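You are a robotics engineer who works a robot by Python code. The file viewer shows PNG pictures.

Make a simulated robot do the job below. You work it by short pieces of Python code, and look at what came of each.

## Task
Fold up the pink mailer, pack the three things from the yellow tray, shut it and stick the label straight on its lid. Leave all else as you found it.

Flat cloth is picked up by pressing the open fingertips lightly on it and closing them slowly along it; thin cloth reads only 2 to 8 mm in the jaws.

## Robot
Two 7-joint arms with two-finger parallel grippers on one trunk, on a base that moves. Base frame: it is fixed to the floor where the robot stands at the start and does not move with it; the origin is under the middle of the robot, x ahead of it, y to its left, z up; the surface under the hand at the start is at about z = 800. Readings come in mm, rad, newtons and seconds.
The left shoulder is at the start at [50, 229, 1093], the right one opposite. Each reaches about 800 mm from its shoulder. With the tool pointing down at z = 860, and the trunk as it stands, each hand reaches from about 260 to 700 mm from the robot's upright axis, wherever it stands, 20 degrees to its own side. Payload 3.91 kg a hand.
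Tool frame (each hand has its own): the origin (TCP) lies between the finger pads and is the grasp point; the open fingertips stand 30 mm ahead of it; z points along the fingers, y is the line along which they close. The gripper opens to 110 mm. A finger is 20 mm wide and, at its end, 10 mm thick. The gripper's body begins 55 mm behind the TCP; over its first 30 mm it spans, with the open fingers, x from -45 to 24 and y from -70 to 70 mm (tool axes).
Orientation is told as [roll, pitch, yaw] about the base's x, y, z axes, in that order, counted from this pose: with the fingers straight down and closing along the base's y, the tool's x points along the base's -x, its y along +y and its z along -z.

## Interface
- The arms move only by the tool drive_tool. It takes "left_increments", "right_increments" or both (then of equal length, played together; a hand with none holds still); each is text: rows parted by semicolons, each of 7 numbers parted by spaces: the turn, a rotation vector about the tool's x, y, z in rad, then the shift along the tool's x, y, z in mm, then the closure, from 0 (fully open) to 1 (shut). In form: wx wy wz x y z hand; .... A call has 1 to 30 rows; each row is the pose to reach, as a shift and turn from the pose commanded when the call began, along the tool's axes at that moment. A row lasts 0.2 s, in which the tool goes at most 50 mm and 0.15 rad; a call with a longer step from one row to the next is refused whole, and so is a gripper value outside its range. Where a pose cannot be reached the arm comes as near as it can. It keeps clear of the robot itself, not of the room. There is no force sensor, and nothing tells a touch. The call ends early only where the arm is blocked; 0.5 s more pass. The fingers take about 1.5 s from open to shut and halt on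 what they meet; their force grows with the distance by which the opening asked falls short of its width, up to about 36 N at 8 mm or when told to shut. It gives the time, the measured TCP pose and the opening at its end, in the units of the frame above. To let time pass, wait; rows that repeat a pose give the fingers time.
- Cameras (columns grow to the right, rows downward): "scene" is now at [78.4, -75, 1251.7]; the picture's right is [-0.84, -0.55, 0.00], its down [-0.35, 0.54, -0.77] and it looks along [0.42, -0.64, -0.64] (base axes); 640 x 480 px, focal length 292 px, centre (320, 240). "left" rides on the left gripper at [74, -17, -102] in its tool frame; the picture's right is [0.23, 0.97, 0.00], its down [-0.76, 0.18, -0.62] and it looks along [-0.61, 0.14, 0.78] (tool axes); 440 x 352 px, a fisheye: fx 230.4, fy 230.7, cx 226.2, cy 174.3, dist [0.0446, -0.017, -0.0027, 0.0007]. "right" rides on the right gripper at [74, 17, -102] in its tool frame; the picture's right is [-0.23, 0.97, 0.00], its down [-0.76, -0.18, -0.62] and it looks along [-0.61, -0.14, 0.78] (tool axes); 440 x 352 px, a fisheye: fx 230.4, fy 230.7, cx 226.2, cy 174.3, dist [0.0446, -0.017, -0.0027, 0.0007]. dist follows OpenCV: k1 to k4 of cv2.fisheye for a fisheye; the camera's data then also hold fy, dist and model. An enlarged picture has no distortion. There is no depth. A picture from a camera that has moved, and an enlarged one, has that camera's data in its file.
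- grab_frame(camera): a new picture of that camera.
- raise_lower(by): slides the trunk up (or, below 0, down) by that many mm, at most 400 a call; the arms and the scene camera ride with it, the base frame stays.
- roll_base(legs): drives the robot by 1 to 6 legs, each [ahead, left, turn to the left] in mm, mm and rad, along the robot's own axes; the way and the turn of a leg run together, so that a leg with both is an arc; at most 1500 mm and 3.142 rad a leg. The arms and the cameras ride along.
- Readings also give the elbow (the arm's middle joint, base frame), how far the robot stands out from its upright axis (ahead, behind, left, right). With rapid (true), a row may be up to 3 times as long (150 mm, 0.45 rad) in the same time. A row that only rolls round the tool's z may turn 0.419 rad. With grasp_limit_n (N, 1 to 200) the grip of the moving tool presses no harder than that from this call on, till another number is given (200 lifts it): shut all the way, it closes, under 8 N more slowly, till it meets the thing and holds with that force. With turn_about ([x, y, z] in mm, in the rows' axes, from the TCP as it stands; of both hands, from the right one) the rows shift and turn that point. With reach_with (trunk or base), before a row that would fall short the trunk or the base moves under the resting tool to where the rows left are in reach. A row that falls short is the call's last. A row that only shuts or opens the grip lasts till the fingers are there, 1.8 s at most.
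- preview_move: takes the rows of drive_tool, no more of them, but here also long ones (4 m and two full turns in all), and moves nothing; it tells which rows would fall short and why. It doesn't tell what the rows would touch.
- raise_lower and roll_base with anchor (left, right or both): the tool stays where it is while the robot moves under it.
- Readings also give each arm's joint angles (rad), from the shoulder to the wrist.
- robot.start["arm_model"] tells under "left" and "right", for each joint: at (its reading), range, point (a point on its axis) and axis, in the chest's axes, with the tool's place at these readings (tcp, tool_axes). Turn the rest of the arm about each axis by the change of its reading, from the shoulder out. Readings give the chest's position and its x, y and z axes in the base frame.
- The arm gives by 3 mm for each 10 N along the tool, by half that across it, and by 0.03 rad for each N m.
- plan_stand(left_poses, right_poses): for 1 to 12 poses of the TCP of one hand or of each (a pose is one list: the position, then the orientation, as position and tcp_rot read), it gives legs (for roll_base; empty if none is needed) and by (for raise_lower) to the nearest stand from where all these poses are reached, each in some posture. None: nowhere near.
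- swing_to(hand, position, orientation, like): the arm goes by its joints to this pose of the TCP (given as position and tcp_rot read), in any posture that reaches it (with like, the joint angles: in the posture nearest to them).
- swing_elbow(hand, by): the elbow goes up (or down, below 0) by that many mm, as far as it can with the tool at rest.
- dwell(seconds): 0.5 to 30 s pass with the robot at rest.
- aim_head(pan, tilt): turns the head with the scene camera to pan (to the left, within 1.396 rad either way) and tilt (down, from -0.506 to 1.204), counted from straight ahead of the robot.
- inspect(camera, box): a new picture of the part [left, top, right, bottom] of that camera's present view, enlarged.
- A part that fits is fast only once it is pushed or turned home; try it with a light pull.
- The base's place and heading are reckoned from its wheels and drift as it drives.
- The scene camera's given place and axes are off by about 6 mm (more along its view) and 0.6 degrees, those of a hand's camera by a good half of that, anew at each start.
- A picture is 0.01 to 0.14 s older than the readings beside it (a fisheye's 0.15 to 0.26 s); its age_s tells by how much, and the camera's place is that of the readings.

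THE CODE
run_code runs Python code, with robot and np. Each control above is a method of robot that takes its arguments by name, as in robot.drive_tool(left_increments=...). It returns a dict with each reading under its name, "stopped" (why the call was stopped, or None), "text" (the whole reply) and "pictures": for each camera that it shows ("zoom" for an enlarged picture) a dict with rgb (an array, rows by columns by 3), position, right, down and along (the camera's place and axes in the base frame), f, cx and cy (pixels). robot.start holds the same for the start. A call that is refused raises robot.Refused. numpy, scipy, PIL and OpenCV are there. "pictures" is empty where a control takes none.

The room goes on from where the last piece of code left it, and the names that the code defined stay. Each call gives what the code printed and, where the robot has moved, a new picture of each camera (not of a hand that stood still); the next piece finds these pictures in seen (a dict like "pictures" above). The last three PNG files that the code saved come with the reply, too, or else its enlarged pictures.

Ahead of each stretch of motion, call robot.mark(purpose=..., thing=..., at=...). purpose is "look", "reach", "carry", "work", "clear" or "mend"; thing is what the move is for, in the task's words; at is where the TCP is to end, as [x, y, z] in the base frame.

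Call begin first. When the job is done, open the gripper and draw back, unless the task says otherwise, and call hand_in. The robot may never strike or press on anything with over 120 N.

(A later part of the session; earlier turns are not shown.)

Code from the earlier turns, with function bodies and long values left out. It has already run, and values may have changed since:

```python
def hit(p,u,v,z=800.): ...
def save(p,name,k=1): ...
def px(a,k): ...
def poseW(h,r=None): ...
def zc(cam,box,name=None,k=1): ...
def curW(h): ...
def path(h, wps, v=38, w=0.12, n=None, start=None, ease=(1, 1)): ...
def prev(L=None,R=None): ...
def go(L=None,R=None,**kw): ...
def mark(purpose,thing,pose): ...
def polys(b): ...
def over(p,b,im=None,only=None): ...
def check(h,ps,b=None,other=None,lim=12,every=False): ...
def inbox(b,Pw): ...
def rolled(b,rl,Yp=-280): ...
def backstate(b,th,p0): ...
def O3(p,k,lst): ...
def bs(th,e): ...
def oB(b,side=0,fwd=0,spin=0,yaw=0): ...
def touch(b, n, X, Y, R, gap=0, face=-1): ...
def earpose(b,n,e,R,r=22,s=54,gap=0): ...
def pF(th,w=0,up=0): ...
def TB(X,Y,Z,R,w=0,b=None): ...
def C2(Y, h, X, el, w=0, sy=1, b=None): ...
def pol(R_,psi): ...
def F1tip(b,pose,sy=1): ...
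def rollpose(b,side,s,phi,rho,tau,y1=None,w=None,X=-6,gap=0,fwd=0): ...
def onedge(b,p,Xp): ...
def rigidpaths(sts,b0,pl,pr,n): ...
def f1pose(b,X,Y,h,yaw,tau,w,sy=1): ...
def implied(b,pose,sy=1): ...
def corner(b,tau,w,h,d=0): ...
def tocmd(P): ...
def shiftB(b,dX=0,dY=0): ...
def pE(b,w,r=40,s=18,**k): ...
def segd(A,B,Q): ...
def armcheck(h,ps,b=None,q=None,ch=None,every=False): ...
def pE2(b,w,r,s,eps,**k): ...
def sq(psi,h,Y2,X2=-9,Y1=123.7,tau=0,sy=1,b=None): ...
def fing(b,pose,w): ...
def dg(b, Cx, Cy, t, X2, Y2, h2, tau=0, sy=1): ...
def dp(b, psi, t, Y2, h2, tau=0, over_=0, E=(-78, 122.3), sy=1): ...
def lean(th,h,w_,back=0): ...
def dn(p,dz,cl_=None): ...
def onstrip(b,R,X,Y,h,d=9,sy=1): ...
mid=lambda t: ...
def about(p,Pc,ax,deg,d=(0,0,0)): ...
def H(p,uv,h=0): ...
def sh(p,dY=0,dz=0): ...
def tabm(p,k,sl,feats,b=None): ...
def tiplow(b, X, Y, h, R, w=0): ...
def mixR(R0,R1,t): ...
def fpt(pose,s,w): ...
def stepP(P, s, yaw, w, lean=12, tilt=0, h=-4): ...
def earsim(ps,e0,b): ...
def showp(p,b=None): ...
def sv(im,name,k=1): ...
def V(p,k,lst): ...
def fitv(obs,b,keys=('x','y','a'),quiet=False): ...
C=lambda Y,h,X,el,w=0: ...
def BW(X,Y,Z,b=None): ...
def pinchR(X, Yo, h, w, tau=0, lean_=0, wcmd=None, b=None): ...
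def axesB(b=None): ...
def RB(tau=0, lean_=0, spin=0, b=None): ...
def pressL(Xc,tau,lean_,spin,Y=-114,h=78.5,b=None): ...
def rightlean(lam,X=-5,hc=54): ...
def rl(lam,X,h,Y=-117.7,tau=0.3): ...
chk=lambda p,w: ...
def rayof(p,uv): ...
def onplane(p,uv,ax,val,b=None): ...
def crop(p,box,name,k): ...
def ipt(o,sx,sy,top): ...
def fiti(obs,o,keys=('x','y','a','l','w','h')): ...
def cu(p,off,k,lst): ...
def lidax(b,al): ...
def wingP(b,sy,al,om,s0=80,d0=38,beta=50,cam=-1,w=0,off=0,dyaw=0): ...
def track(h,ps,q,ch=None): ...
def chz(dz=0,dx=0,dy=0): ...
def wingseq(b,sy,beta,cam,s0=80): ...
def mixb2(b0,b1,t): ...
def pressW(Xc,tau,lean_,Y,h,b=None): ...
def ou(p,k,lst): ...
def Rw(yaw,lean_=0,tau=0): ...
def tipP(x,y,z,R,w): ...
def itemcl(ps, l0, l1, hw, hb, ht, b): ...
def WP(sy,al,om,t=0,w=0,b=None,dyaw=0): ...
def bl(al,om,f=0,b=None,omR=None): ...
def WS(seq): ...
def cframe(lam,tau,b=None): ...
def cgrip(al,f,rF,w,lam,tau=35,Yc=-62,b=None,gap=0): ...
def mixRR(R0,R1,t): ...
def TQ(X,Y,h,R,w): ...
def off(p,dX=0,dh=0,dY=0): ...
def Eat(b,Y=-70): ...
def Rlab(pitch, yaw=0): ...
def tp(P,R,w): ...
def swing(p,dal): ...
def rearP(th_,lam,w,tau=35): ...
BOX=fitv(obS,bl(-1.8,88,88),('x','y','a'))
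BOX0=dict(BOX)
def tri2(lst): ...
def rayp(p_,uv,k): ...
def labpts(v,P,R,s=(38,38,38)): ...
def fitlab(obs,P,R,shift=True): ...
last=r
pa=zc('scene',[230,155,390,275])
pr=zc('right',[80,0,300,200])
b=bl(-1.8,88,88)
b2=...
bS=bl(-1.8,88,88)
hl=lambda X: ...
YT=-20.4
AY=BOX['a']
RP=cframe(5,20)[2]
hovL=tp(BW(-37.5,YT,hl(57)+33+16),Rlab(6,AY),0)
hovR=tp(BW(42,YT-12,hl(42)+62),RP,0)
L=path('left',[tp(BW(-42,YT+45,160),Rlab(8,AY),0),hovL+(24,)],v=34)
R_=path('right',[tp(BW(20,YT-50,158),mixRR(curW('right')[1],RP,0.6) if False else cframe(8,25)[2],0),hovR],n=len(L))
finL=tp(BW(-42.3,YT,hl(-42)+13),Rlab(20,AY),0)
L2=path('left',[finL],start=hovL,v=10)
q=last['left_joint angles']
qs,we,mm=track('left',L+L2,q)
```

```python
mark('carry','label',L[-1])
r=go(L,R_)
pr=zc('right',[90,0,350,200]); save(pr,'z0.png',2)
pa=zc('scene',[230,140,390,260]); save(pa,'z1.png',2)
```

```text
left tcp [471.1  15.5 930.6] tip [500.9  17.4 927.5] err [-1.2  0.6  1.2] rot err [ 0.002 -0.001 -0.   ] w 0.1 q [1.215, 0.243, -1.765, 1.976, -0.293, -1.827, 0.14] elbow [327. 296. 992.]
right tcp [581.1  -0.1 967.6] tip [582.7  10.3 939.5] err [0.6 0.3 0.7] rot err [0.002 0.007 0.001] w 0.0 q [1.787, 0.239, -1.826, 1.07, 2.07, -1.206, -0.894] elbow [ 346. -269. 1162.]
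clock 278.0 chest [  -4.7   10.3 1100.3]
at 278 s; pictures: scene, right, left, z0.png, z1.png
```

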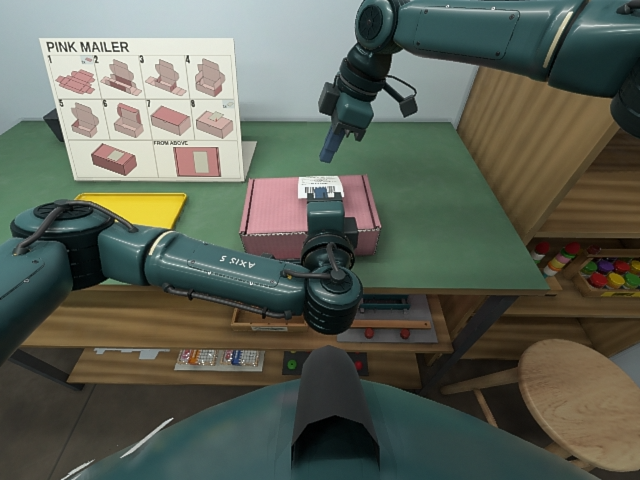

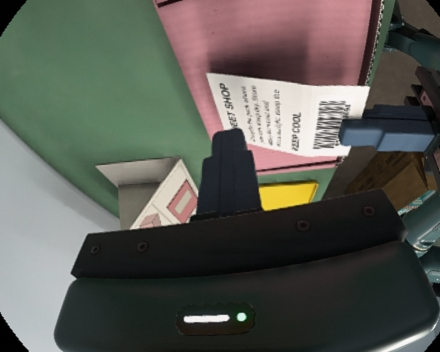

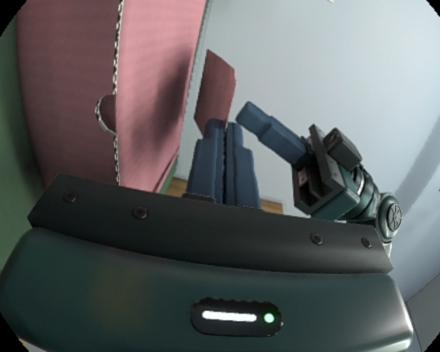

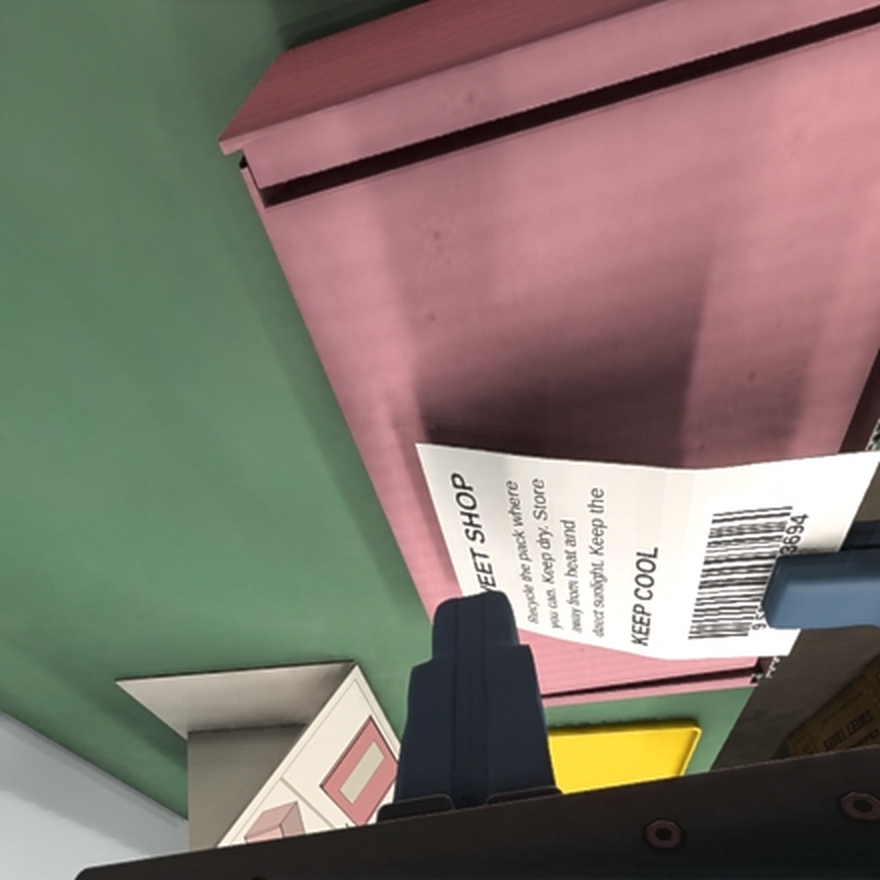

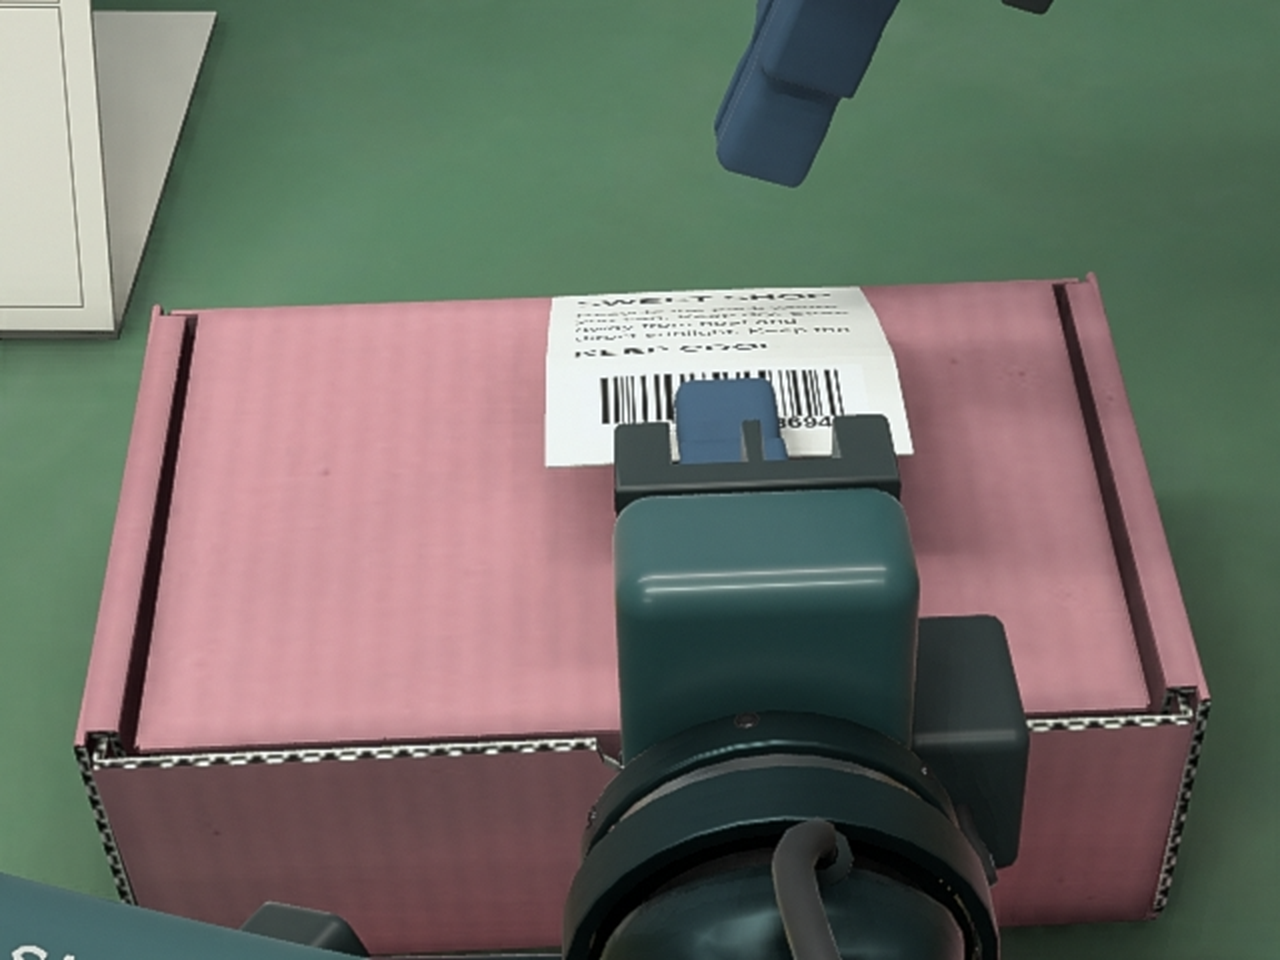

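```python
for n,uv,uv2 in [('R3',(858,286),(415,443)),('R1',(892,348),(700,470)),('R0',(913,454),(881,451)),('L0',(546,466),(787,656)),('L1',(547,359),(665,659)),('lidBR',(1052,284),(268,209)),('lidFL',(137,749),(752,668))]:
    P,e=tri2([(pa,uv,2),(pr,uv2,2)]); print(n,e,np.round(inbox(bS,P),1))
for n,uv,h in [('L3',(552,296),90),('R3',(858,286),90)]:
    u,v=px(uv,2); print(n,np.round(inbox(bS,hit(pa,u,v,803+h)),1))
PL,RLm=poseW('left'); pts=labpts([-0.2,16.8,0,16,3,0],PL,RLm)
for k in ['R3','L3','R1','L1','R0','L0']: print('model',k,np.round(inbox(bS,pts[k]),1))
pbd=zc('scene',[165,135,235,187]); save(pbd,'z0.png',2)
```

```text
R3 [0.4, 0.4] [ 55.2 -58.2  89.3]
R1 [1.2, 1.2] [-15.  -58.3 123. ]
R0 [0.3, 0.3] [-52.5 -57.9 125.2]
L0 [0.0, 0.0] [-52.3  18.3 125.8]
L1 [0.8, 0.8] [-13.6  17.6 122.6]
lidBR [0.2, 0.2] [  74.7 -111.3   73.9]
lidFL [0.8, 0.8] [-73.9 110.6  70.2]
L3 [55.3 18.3 90. ]
R3 [ 54.8 -57.8  90. ]
model R3 [ 55.7 -57.9  91.6]
model L3 [55.7 18.1 91.8]
model R1 [-14.  -58.  121.8]
model L1 [-14.  18. 122.]
model R0 [-51.8 -58.  125.8]
model L0 [-51.8  18.  125.9]
at 278 s; pictures: z0.png
```

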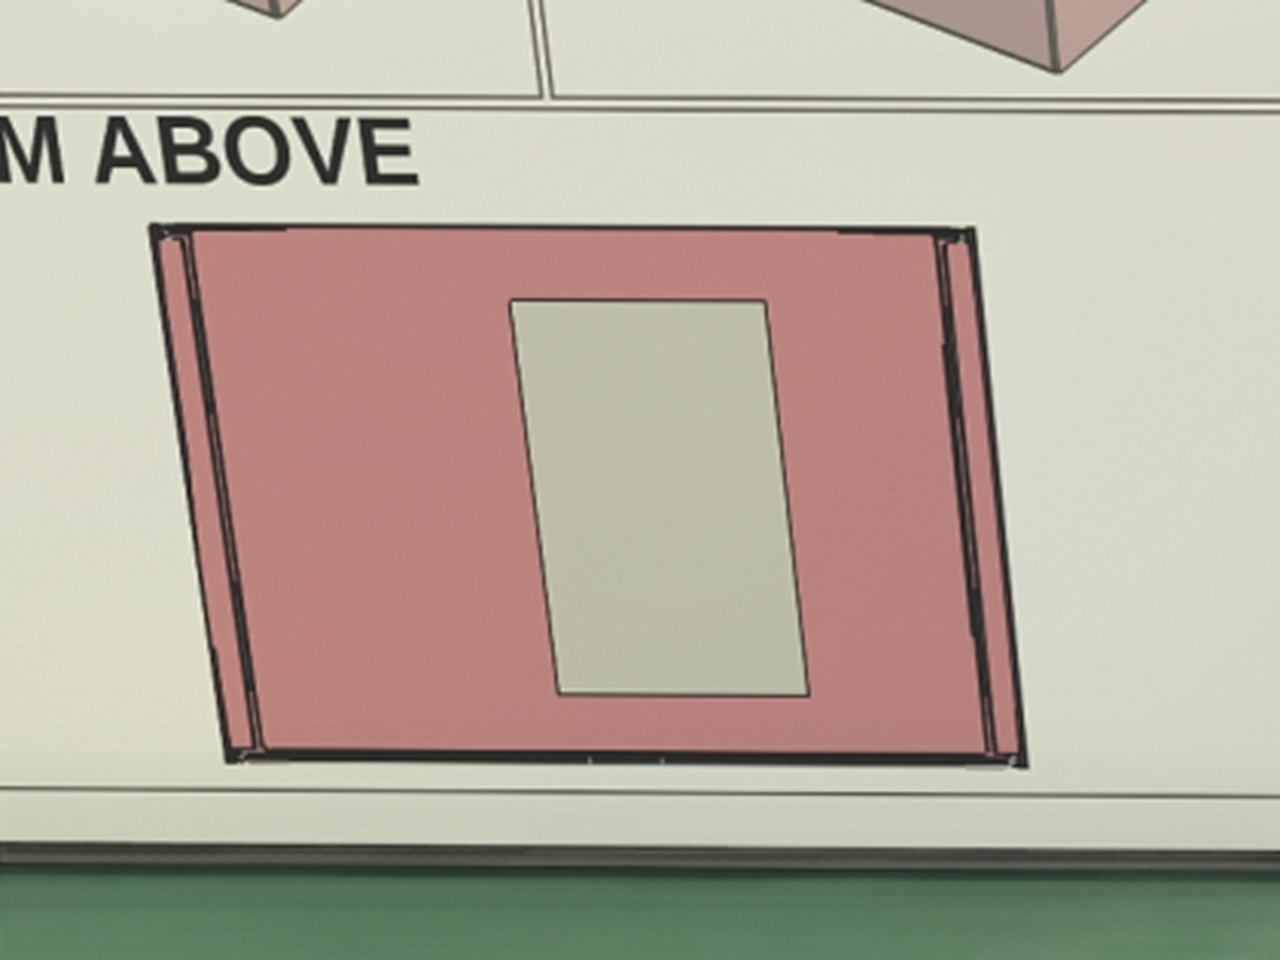

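```python
wp=[tp(BW(-37.0,YT,108.5),Rlab(7,AY),0)+(10,),tp(BW(-41.3,YT,96),Rlab(12,AY),0)+(8,),tp(BW(-42.5,YT,83.5),Rlab(20,AY),0)+(7,)]
L=path('left',wp,v=8,w=0.07)
R_=path('right',[tp(BW(39,YT,hl(39)+24),RP,0)],n=len(L))
print(len(L)); ok=prev(L,R_)
check('left',L,bS,R_,lim=10)
if ok:
    mark('carry','label: lay it on the lid',L[-1])
    r=go(L,R_)
    pr=zc('right',[120,0,380,200]); save(pr,'z0.png',2)
    pa=zc('scene',[230,140,390,260]); save(pa,'z1.png',2)
    pl=zc('left',[150,20,300,170]); save(pl,'z2.png',2)
```

```text
7
preview 7 rows: every row is in reach
left 7 rows; nearest: {'fin-/F': (7.8, 6), 'tip-/lid': (5.0, 6), 'fin-/lid': (9.0, 6), 'fin-/flap': (9.0, 6)}
left tcp [468.9  16.2 896.6] tip [497.   17.9 886.3] err [-0.1  1.5 -0.2] rot err [-0.002  0.001 -0.001] w 0.1 q [1.173, 0.255, -1.681, 1.977, -0.072, -1.775, 0.113] elbow [323. 300. 979.]
right tcp [577.   11.  928.7] tip [578.6  21.5 900.6] err [ 0.4 -0.3 -0.1] rot err [0.002 0.007 0.003] w 0.0 q [1.742, 0.215, -1.869, 1.082, 2.059, -1.127, -0.881] elbow [ 352. -263. 1146.]
clock 279.8 chest [  -4.7    9.9 1099.6]
at 280 s; pictures: scene, right, left, z0.png, z1.png, z2.png
```

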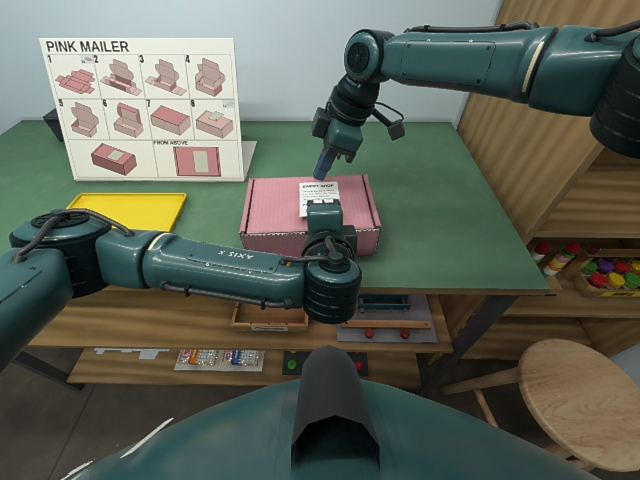

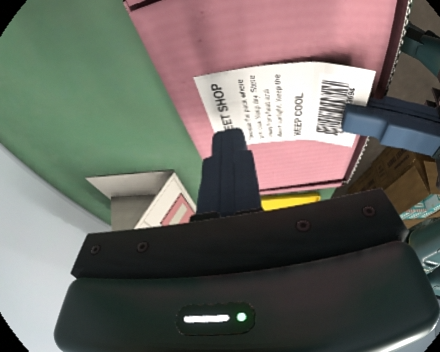

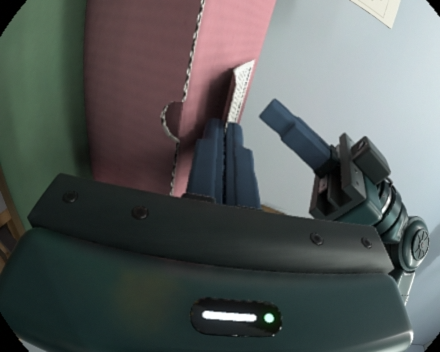

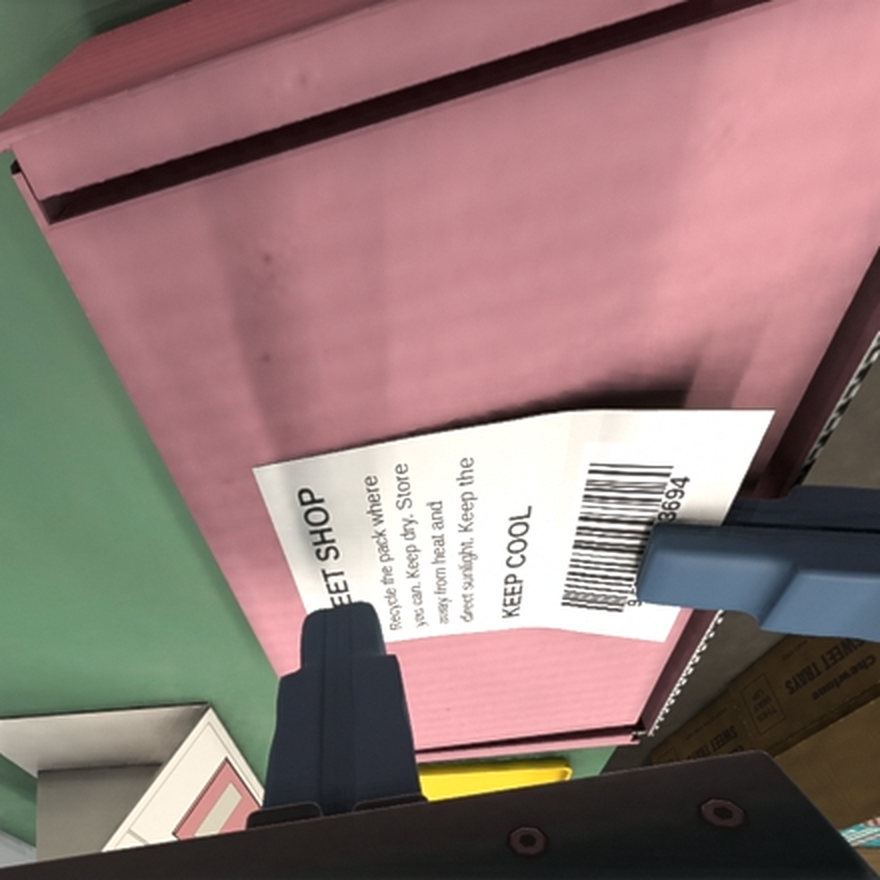

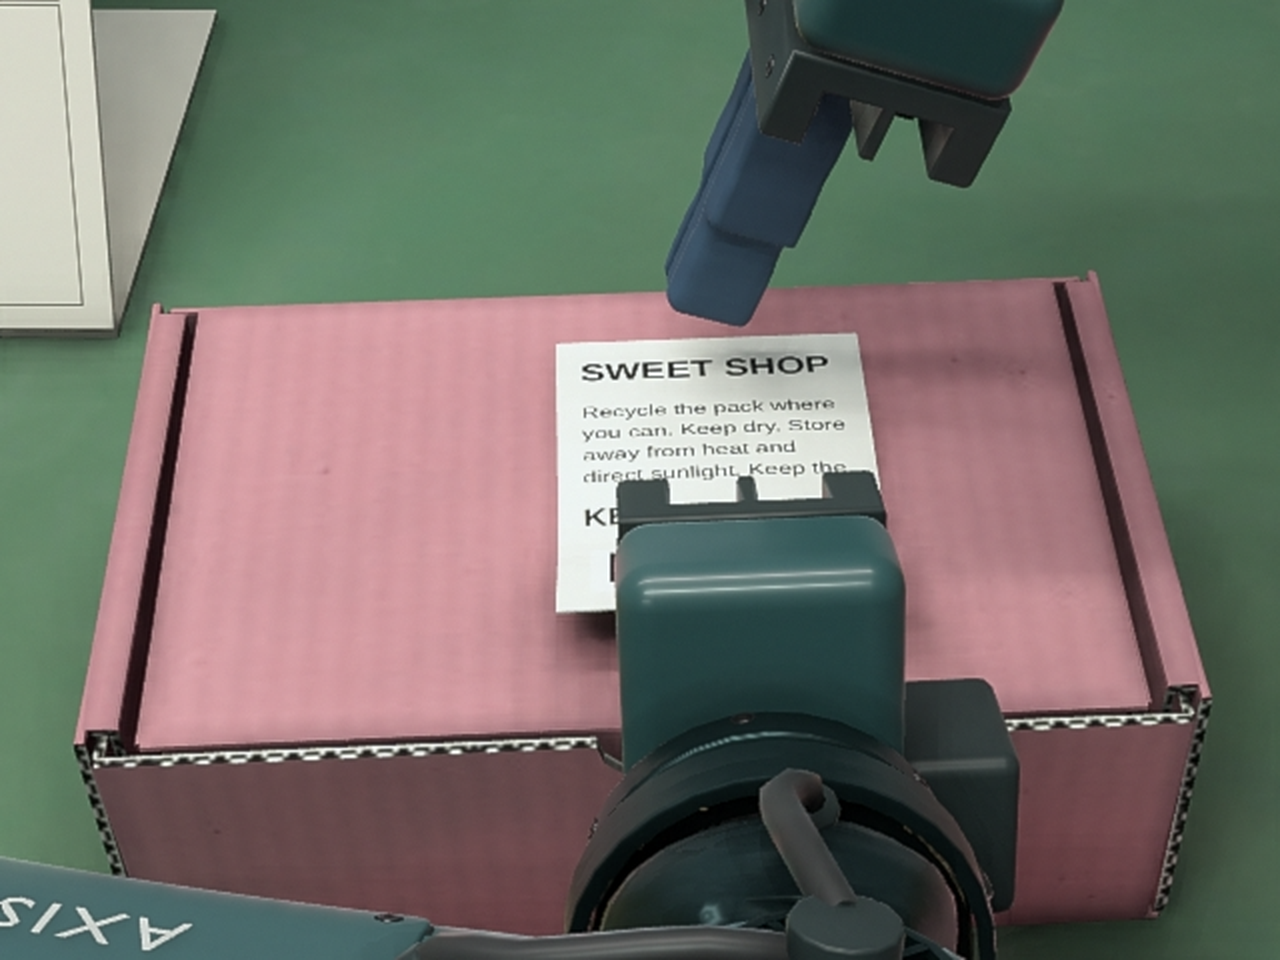

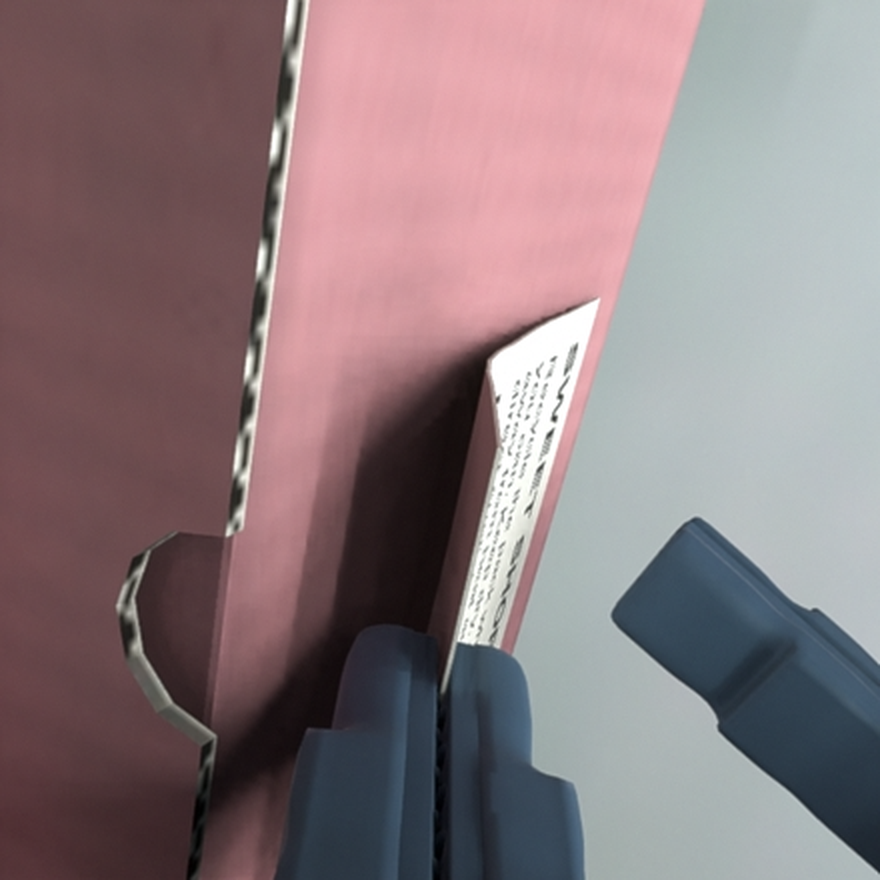

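```python
for n,uv,uv2 in [('R3',(857,333),(253,468)),('L0',(556,612),(665,641)),('lidBR',(1052,284),(50,226))]:
    P,e=tri2([(pa,uv,2),(pr,uv2,2)]); print(n,e,np.round(inbox(bS,P),1))
for n,uv,h in [('L3',(555,344),74.3),('R3',(857,333),74.3)]:
    u,v=px(uv,2); print(n,np.round(inbox(bS,hit(pa,u,v,803+h)),1))
R_=path('right',[tp(BW(39,YT+2,hl(39)+8),RP,0)+(9,),tp(BW(39,YT+2,hl(39)-1),RP,0)+(3.5,)],v=8)
R_=R_+[R_[-1]]
print(len(R_),[round(float(inbox(bS,p[0]+30*p[1][:,2])[2]),1) for p in R_])
mark('work','label: press its far end onto the lid',R_[-1])
r=go(None,R_)
print(np.round(inbox(bS,poseW('right')[0]+30*poseW('right')[1][:,2]),1))
pr=zc('right',[120,0,380,200]); save(pr,'z0.png',2)
pa=zc('scene',[230,140,390,260]); save(pa,'z1.png',2)
pl=zc('left',[150,20,300,170]); save(pl,'z2.png',2)
```

```text
R3 [0.4, 0.4] [ 57.5 -58.8  72.6]
L0 [0.2, 0.2] [-55.7  18.2  86.8]
lidBR [0.3, 0.3] [  77.5 -112.1   71.1]
L3 [55.8 18.3 74.3]
R3 [ 55.7 -58.3  74.3]
7 [93.0, 84.8, 79.7, 75.7, 73.2, 72.7, 72.7]
right tcp [575.9  12.9 909.1] tip [577.6  23.5 881.1] err [-0.6 -0.4  5.3] rot err [0.005 0.001 0.004] w 0.0 q [1.7, 0.213, -1.871, 1.08, 2.032, -1.096, -0.883] elbow [ 356. -261. 1135.]
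clock 281.2 chest [  -5.2    9.8 1099.6]
[ 38.3 -18.6  78.1]
at 281 s; pictures: scene, right, z0.png, z1.png, z2.png
```

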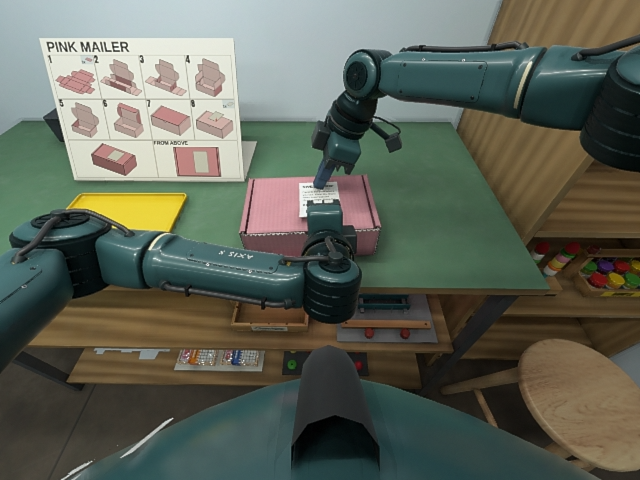

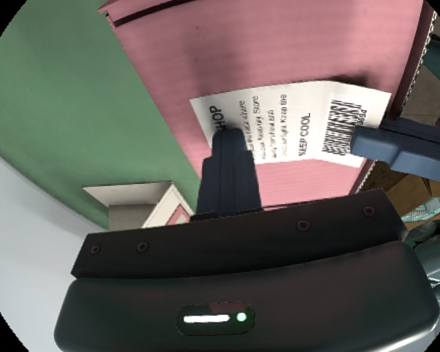

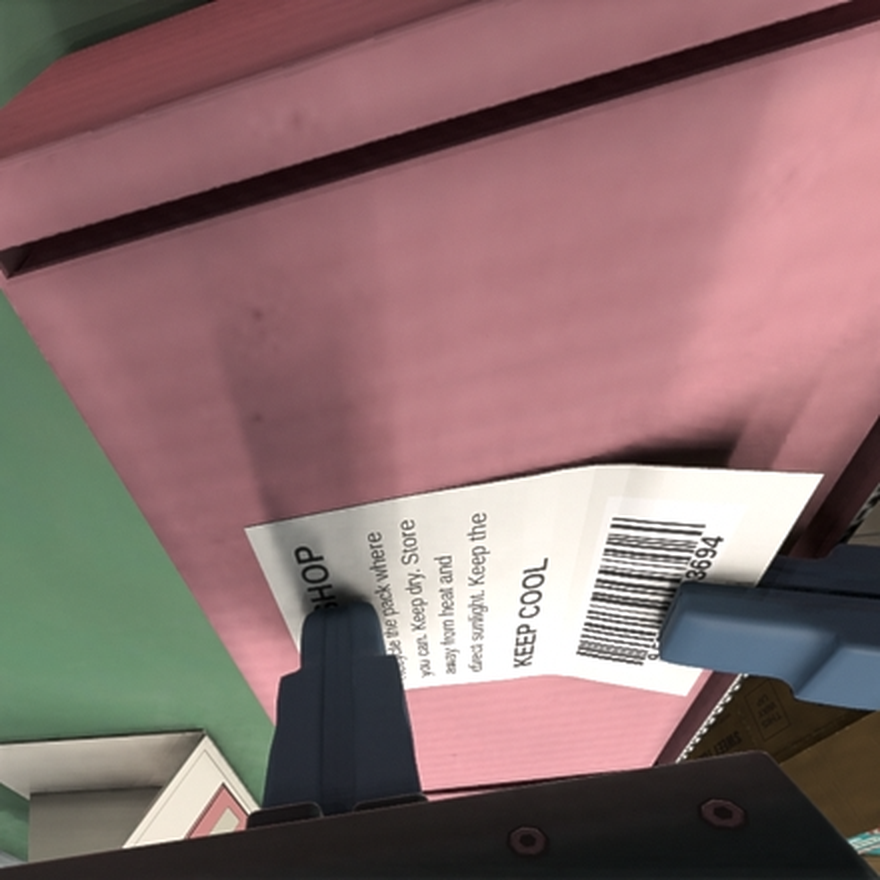

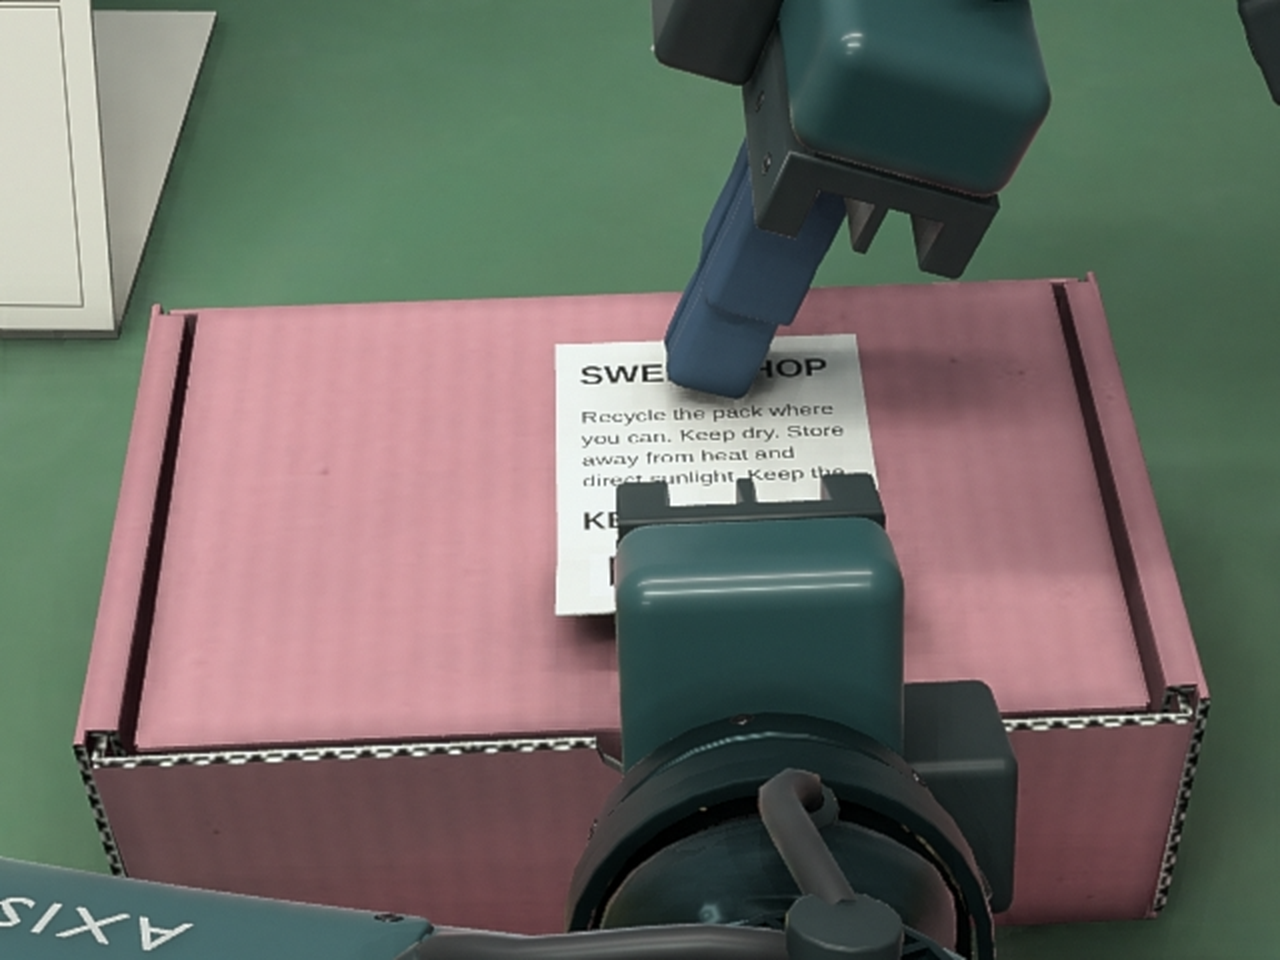

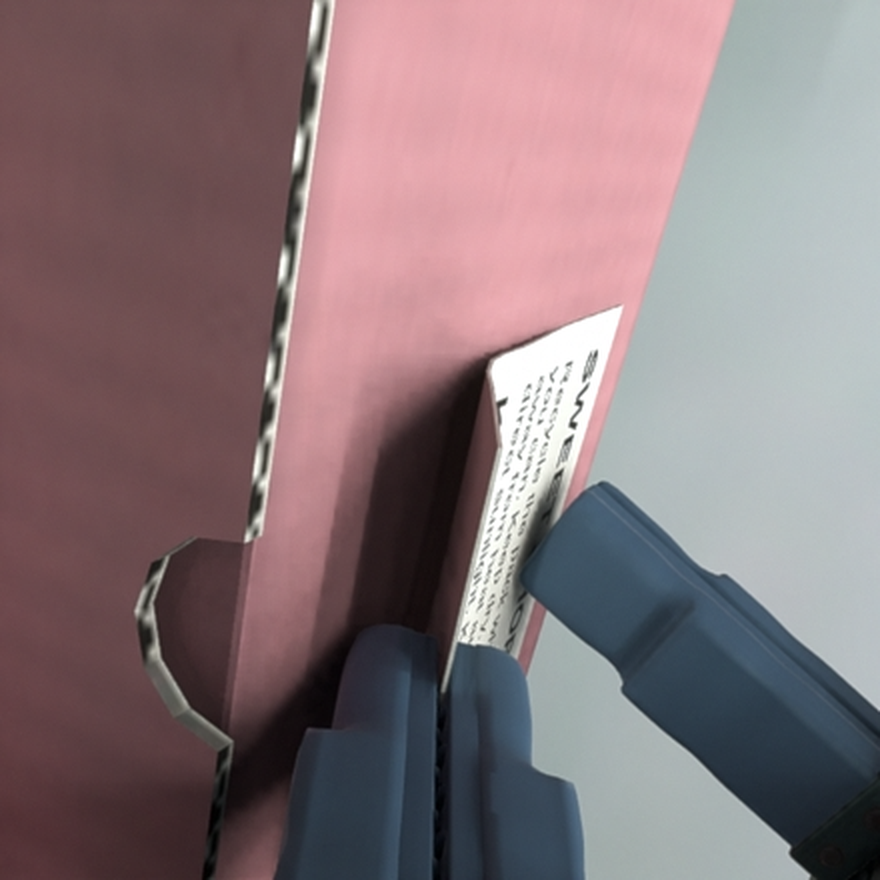

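```python
Pc,Rc,_=curW('left'); Tc=Pc+30*Rc[:,2]
o1=tp(Tc+1.5*Rc[:,1],Rc,7)
L=[tp(Tc+0.8*Rc[:,1],Rc,7),o1,o1]+path('left',[tp(Tc+1.5*Rc[:,1]-14*Rc[:,2],Rc,7),tp(Tc+3*Rc[:,1]-32*Rc[:,2],Rc,7)],start=o1,v=9)
print(len(L)); ok=prev(L); check('left',L,bS,curW('right'),lim=10)
if ok:
    mark('clear','label',L[-1])
    r=go(L)
    pr=zc('right',[120,0,380,200]); save(pr,'z0.png',2)
    pl=zc('left',[150,20,300,170]); save(pl,'z2.png',2)
```

```text
8
preview 8 rows: every row is in reach
left 8 rows; nearest: {'fin-/F': (5.1, 0), 'tip-/lid': (2.3, 0), 'fin-/lid': (6.4, 0), 'fin-/flap': (6.4, 0)}
left tcp [439.8  13.1 910.8] tip [467.9  14.9 900.5] err [-0.2  0.2  0.3] rot err [0.001 0.002 0.001] w 8.1 q [1.168, 0.237, -1.67, 2.07, -0.072, -1.887, 0.096] elbow [322. 296. 979.]
clock 283.6 chest [  -5.7    9.9 1100.9]
at 284 s; pictures: scene, left, z0.png, z2.png
```

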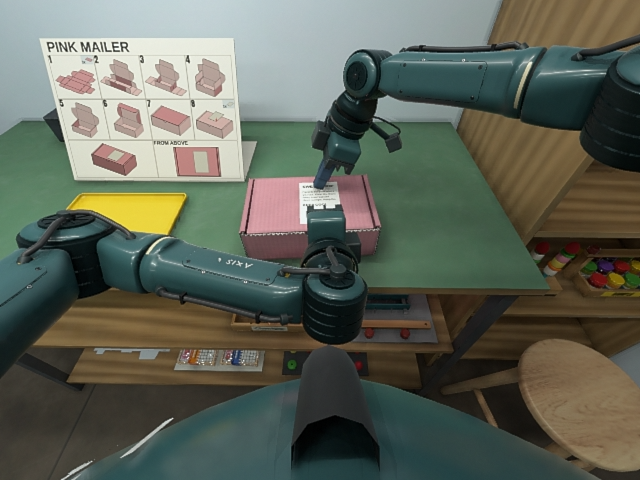

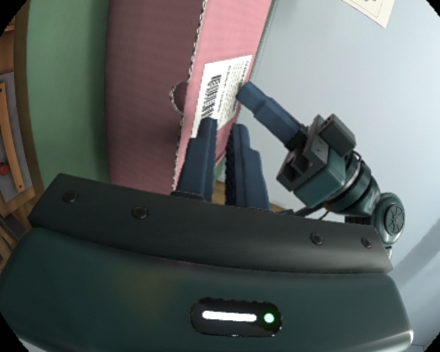

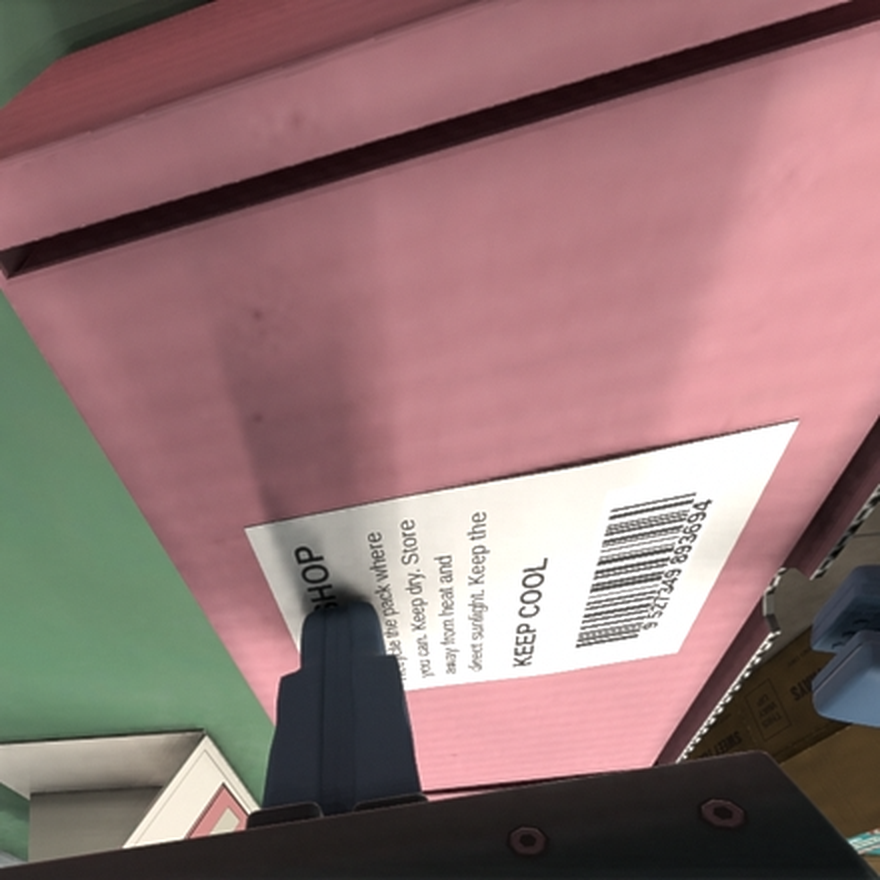

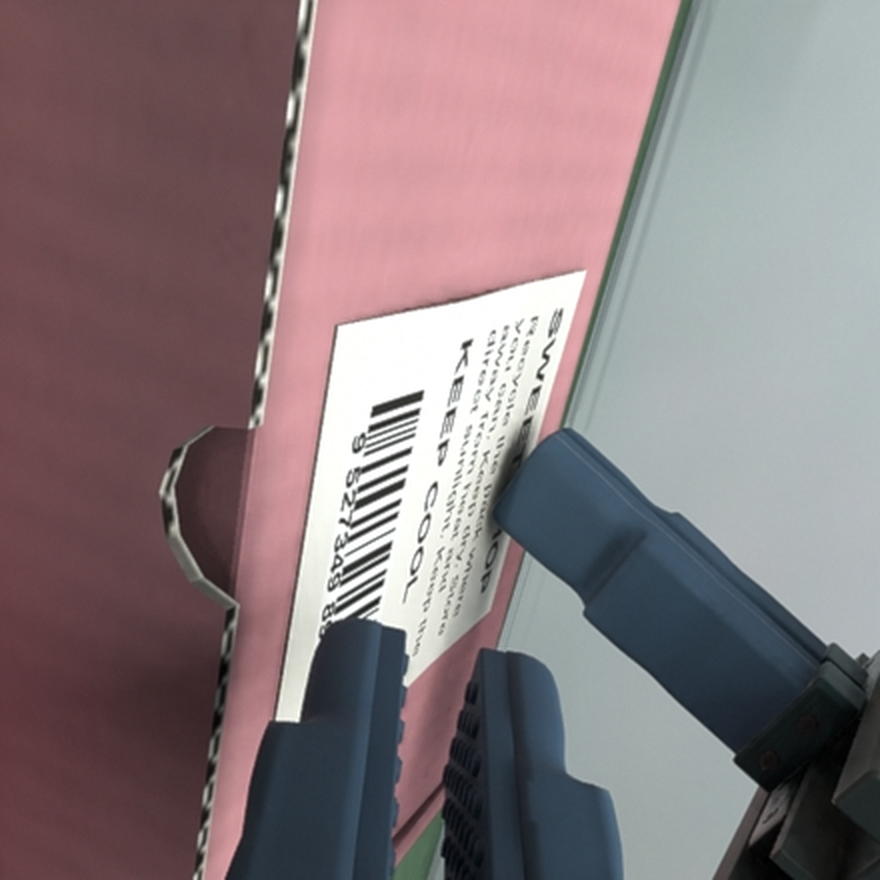

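```python
Rk=Rlab(20,AY)
def dab(X0,X1,over,start):
    up=[tp(BW(X0-3,YT+2,hl(X0)+11),RP,0),tp(BW((X0+X1)/2,YT+2,hl(X0)+18),RP,0),tp(BW(X1+1,YT+2,hl(X1)+11),RP,0)]
    dn=[tp(BW(X1,YT+2,hl(X1)+h),RP,0) for h in (5.5,2.0,4.4-over,4.4-over,4.4-over)]
    return [tp(BW(X0,YT+2,hl(X0)+4),RP,0)]+up+dn
R1=dab(39,0,5.0,None)
L=path('left',[tp([462,40,940],Rk,14),tp([468,130,985],Rk,60),tp([480,250,1000],Rk,110)],v=38)
print(len(L),len(R1))
n=max(len(L),len(R1)); L=L+[L[-1]]*(n-len(L)); R1=R1+[R1[-1]]*(n-len(R1))
ok=prev(L,R1); check('left',L,bS,R1,lim=20); armcheck('left',L,bS)
qs,we,mm=track('left',L,last['left_joint angles']); print(we,mm,qs[-1].round(2))
```

```text
9 9
preview 9 rows: every row is in reach
left 9 rows; nearest: {}
left arm nearest {}
0.005814411737190682 0.020803937790300875 [ 1.32  1.18 -1.42  2.49  0.24 -1.38 -0.1 ]
at 284 s; pictures: scene
```

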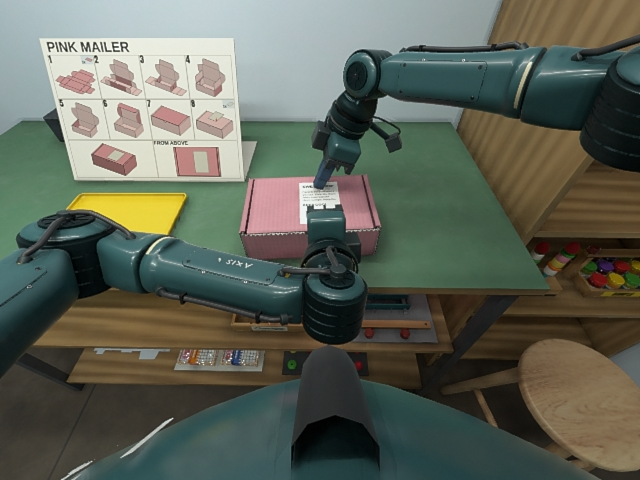

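```python
L=path('left',[tp([464,40,940],Rk,14),tp([474,130,985],Rlab(23,AY),60),tp([495,255,995],Rlab(26,AY),110)],v=38)
n=max(len(L),len(R1)); L=L+[L[-1]]*(n-len(L)); R1=R1+[R1[-1]]*(n-len(R1))
ok=prev(L,R1); check('left',L,bS,R1,lim=20)
if ok:
    mark('work','label: press its middle onto the lid',R1[-1])
    r=go(L,R1)
    print(np.round(inbox(bS,poseW('right')[0]+30*poseW('right')[1][:,2]),1))
    pr=zc('right',[100,0,360,200]); save(pr,'z0.png',2)
    pa=zc('scene',[230,140,390,260]); save(pa,'z1.png',2)
```

```text
preview 9 rows: every row is in reach
left 9 rows; nearest: {}
left tcp [ 467.5  254.  1008.7] tip [494.4 255.8 995.5] err [-0.6  0.8  0.5] rot err [ 0.004  0.002 -0.   ] w 109.6 q [1.316, 1.161, -1.312, 2.412, 0.442, -1.36, -0.213] elbow [ 179.  520. 1067.]
right tcp [538.2  10.7 908. ] tip [539.9  21.2 879.9] err [ 0.6 -0.1  5. ] rot err [0.002 0.002 0.001] w 0.0 q [1.759, 0.298, -1.908, 1.321, 1.993, -1.026, -0.738] elbow [ 346. -286. 1145.]
clock 285.9 chest [  -4.5    9.6 1097.1]
[  0.5 -18.5  76.9]
at 286 s; pictures: scene, right, left, z0.png, z1.png
```

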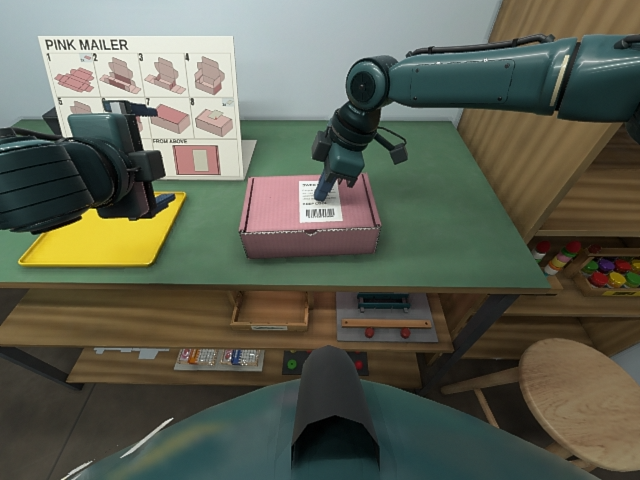

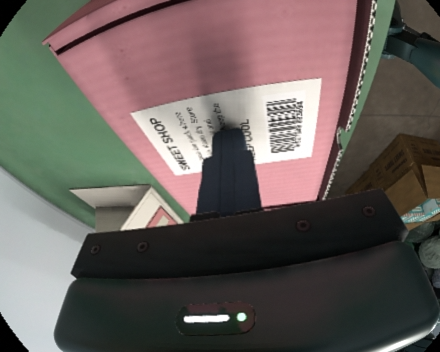

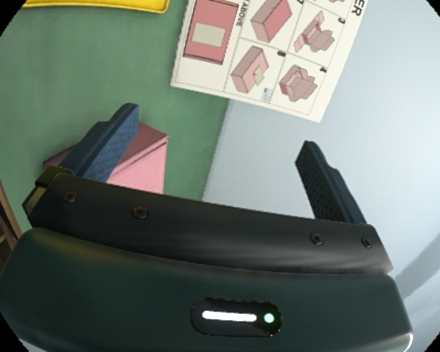

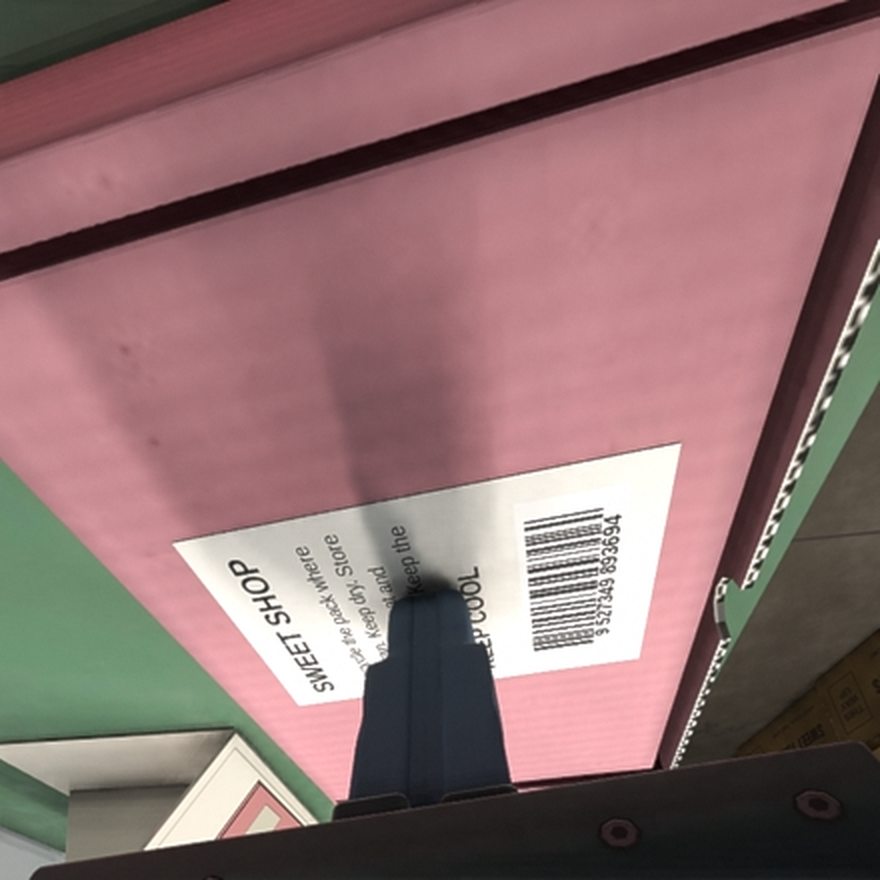

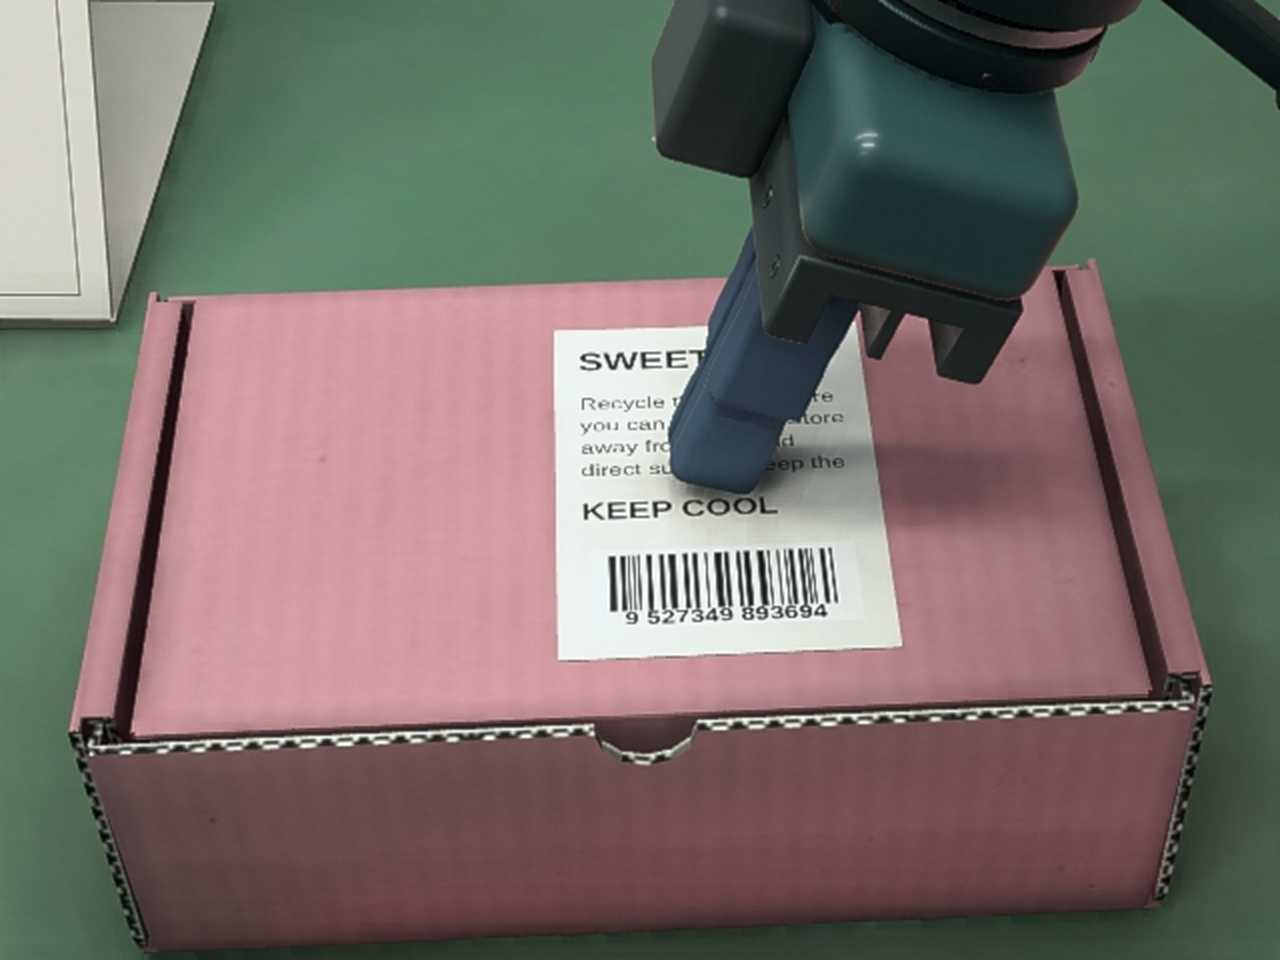

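```python
R2=dab(0,-38.5,5.0,None)
ok=prev(None,R2)
if ok:
    mark('work','label: press its near end onto the lid',R2[-1])
    r=go(None,R2)
    print(np.round(inbox(bS,poseW('right')[0]+30*poseW('right')[1][:,2]),1))
    pr=zc('right',[70,0,330,200]); save(pr,'z0.png',2)
    pr2=zc('right',[100,70,300,150]); save(pr2,'z2.png',2.5)
    pa=zc('scene',[230,140,390,260]); save(pa,'z1.png',2)
```

```text
preview 9 rows: every row is in reach
right tcp [498.7   8.9 906. ] tip [500.4  19.4 878. ] err [-0.5  0.5  4.2] rot err [0.004 0.002 0.003] w 0.0 q [1.796, 0.367, -1.939, 1.525, 1.934, -0.958, -0.607] elbow [ 339. -308. 1160.]
clock 287.7 chest [  -4.9   11.4 1100.4]
[-39.  -17.7  75. ]
at 288 s; pictures: scene, right, z0.png, z2.png, z1.png
```

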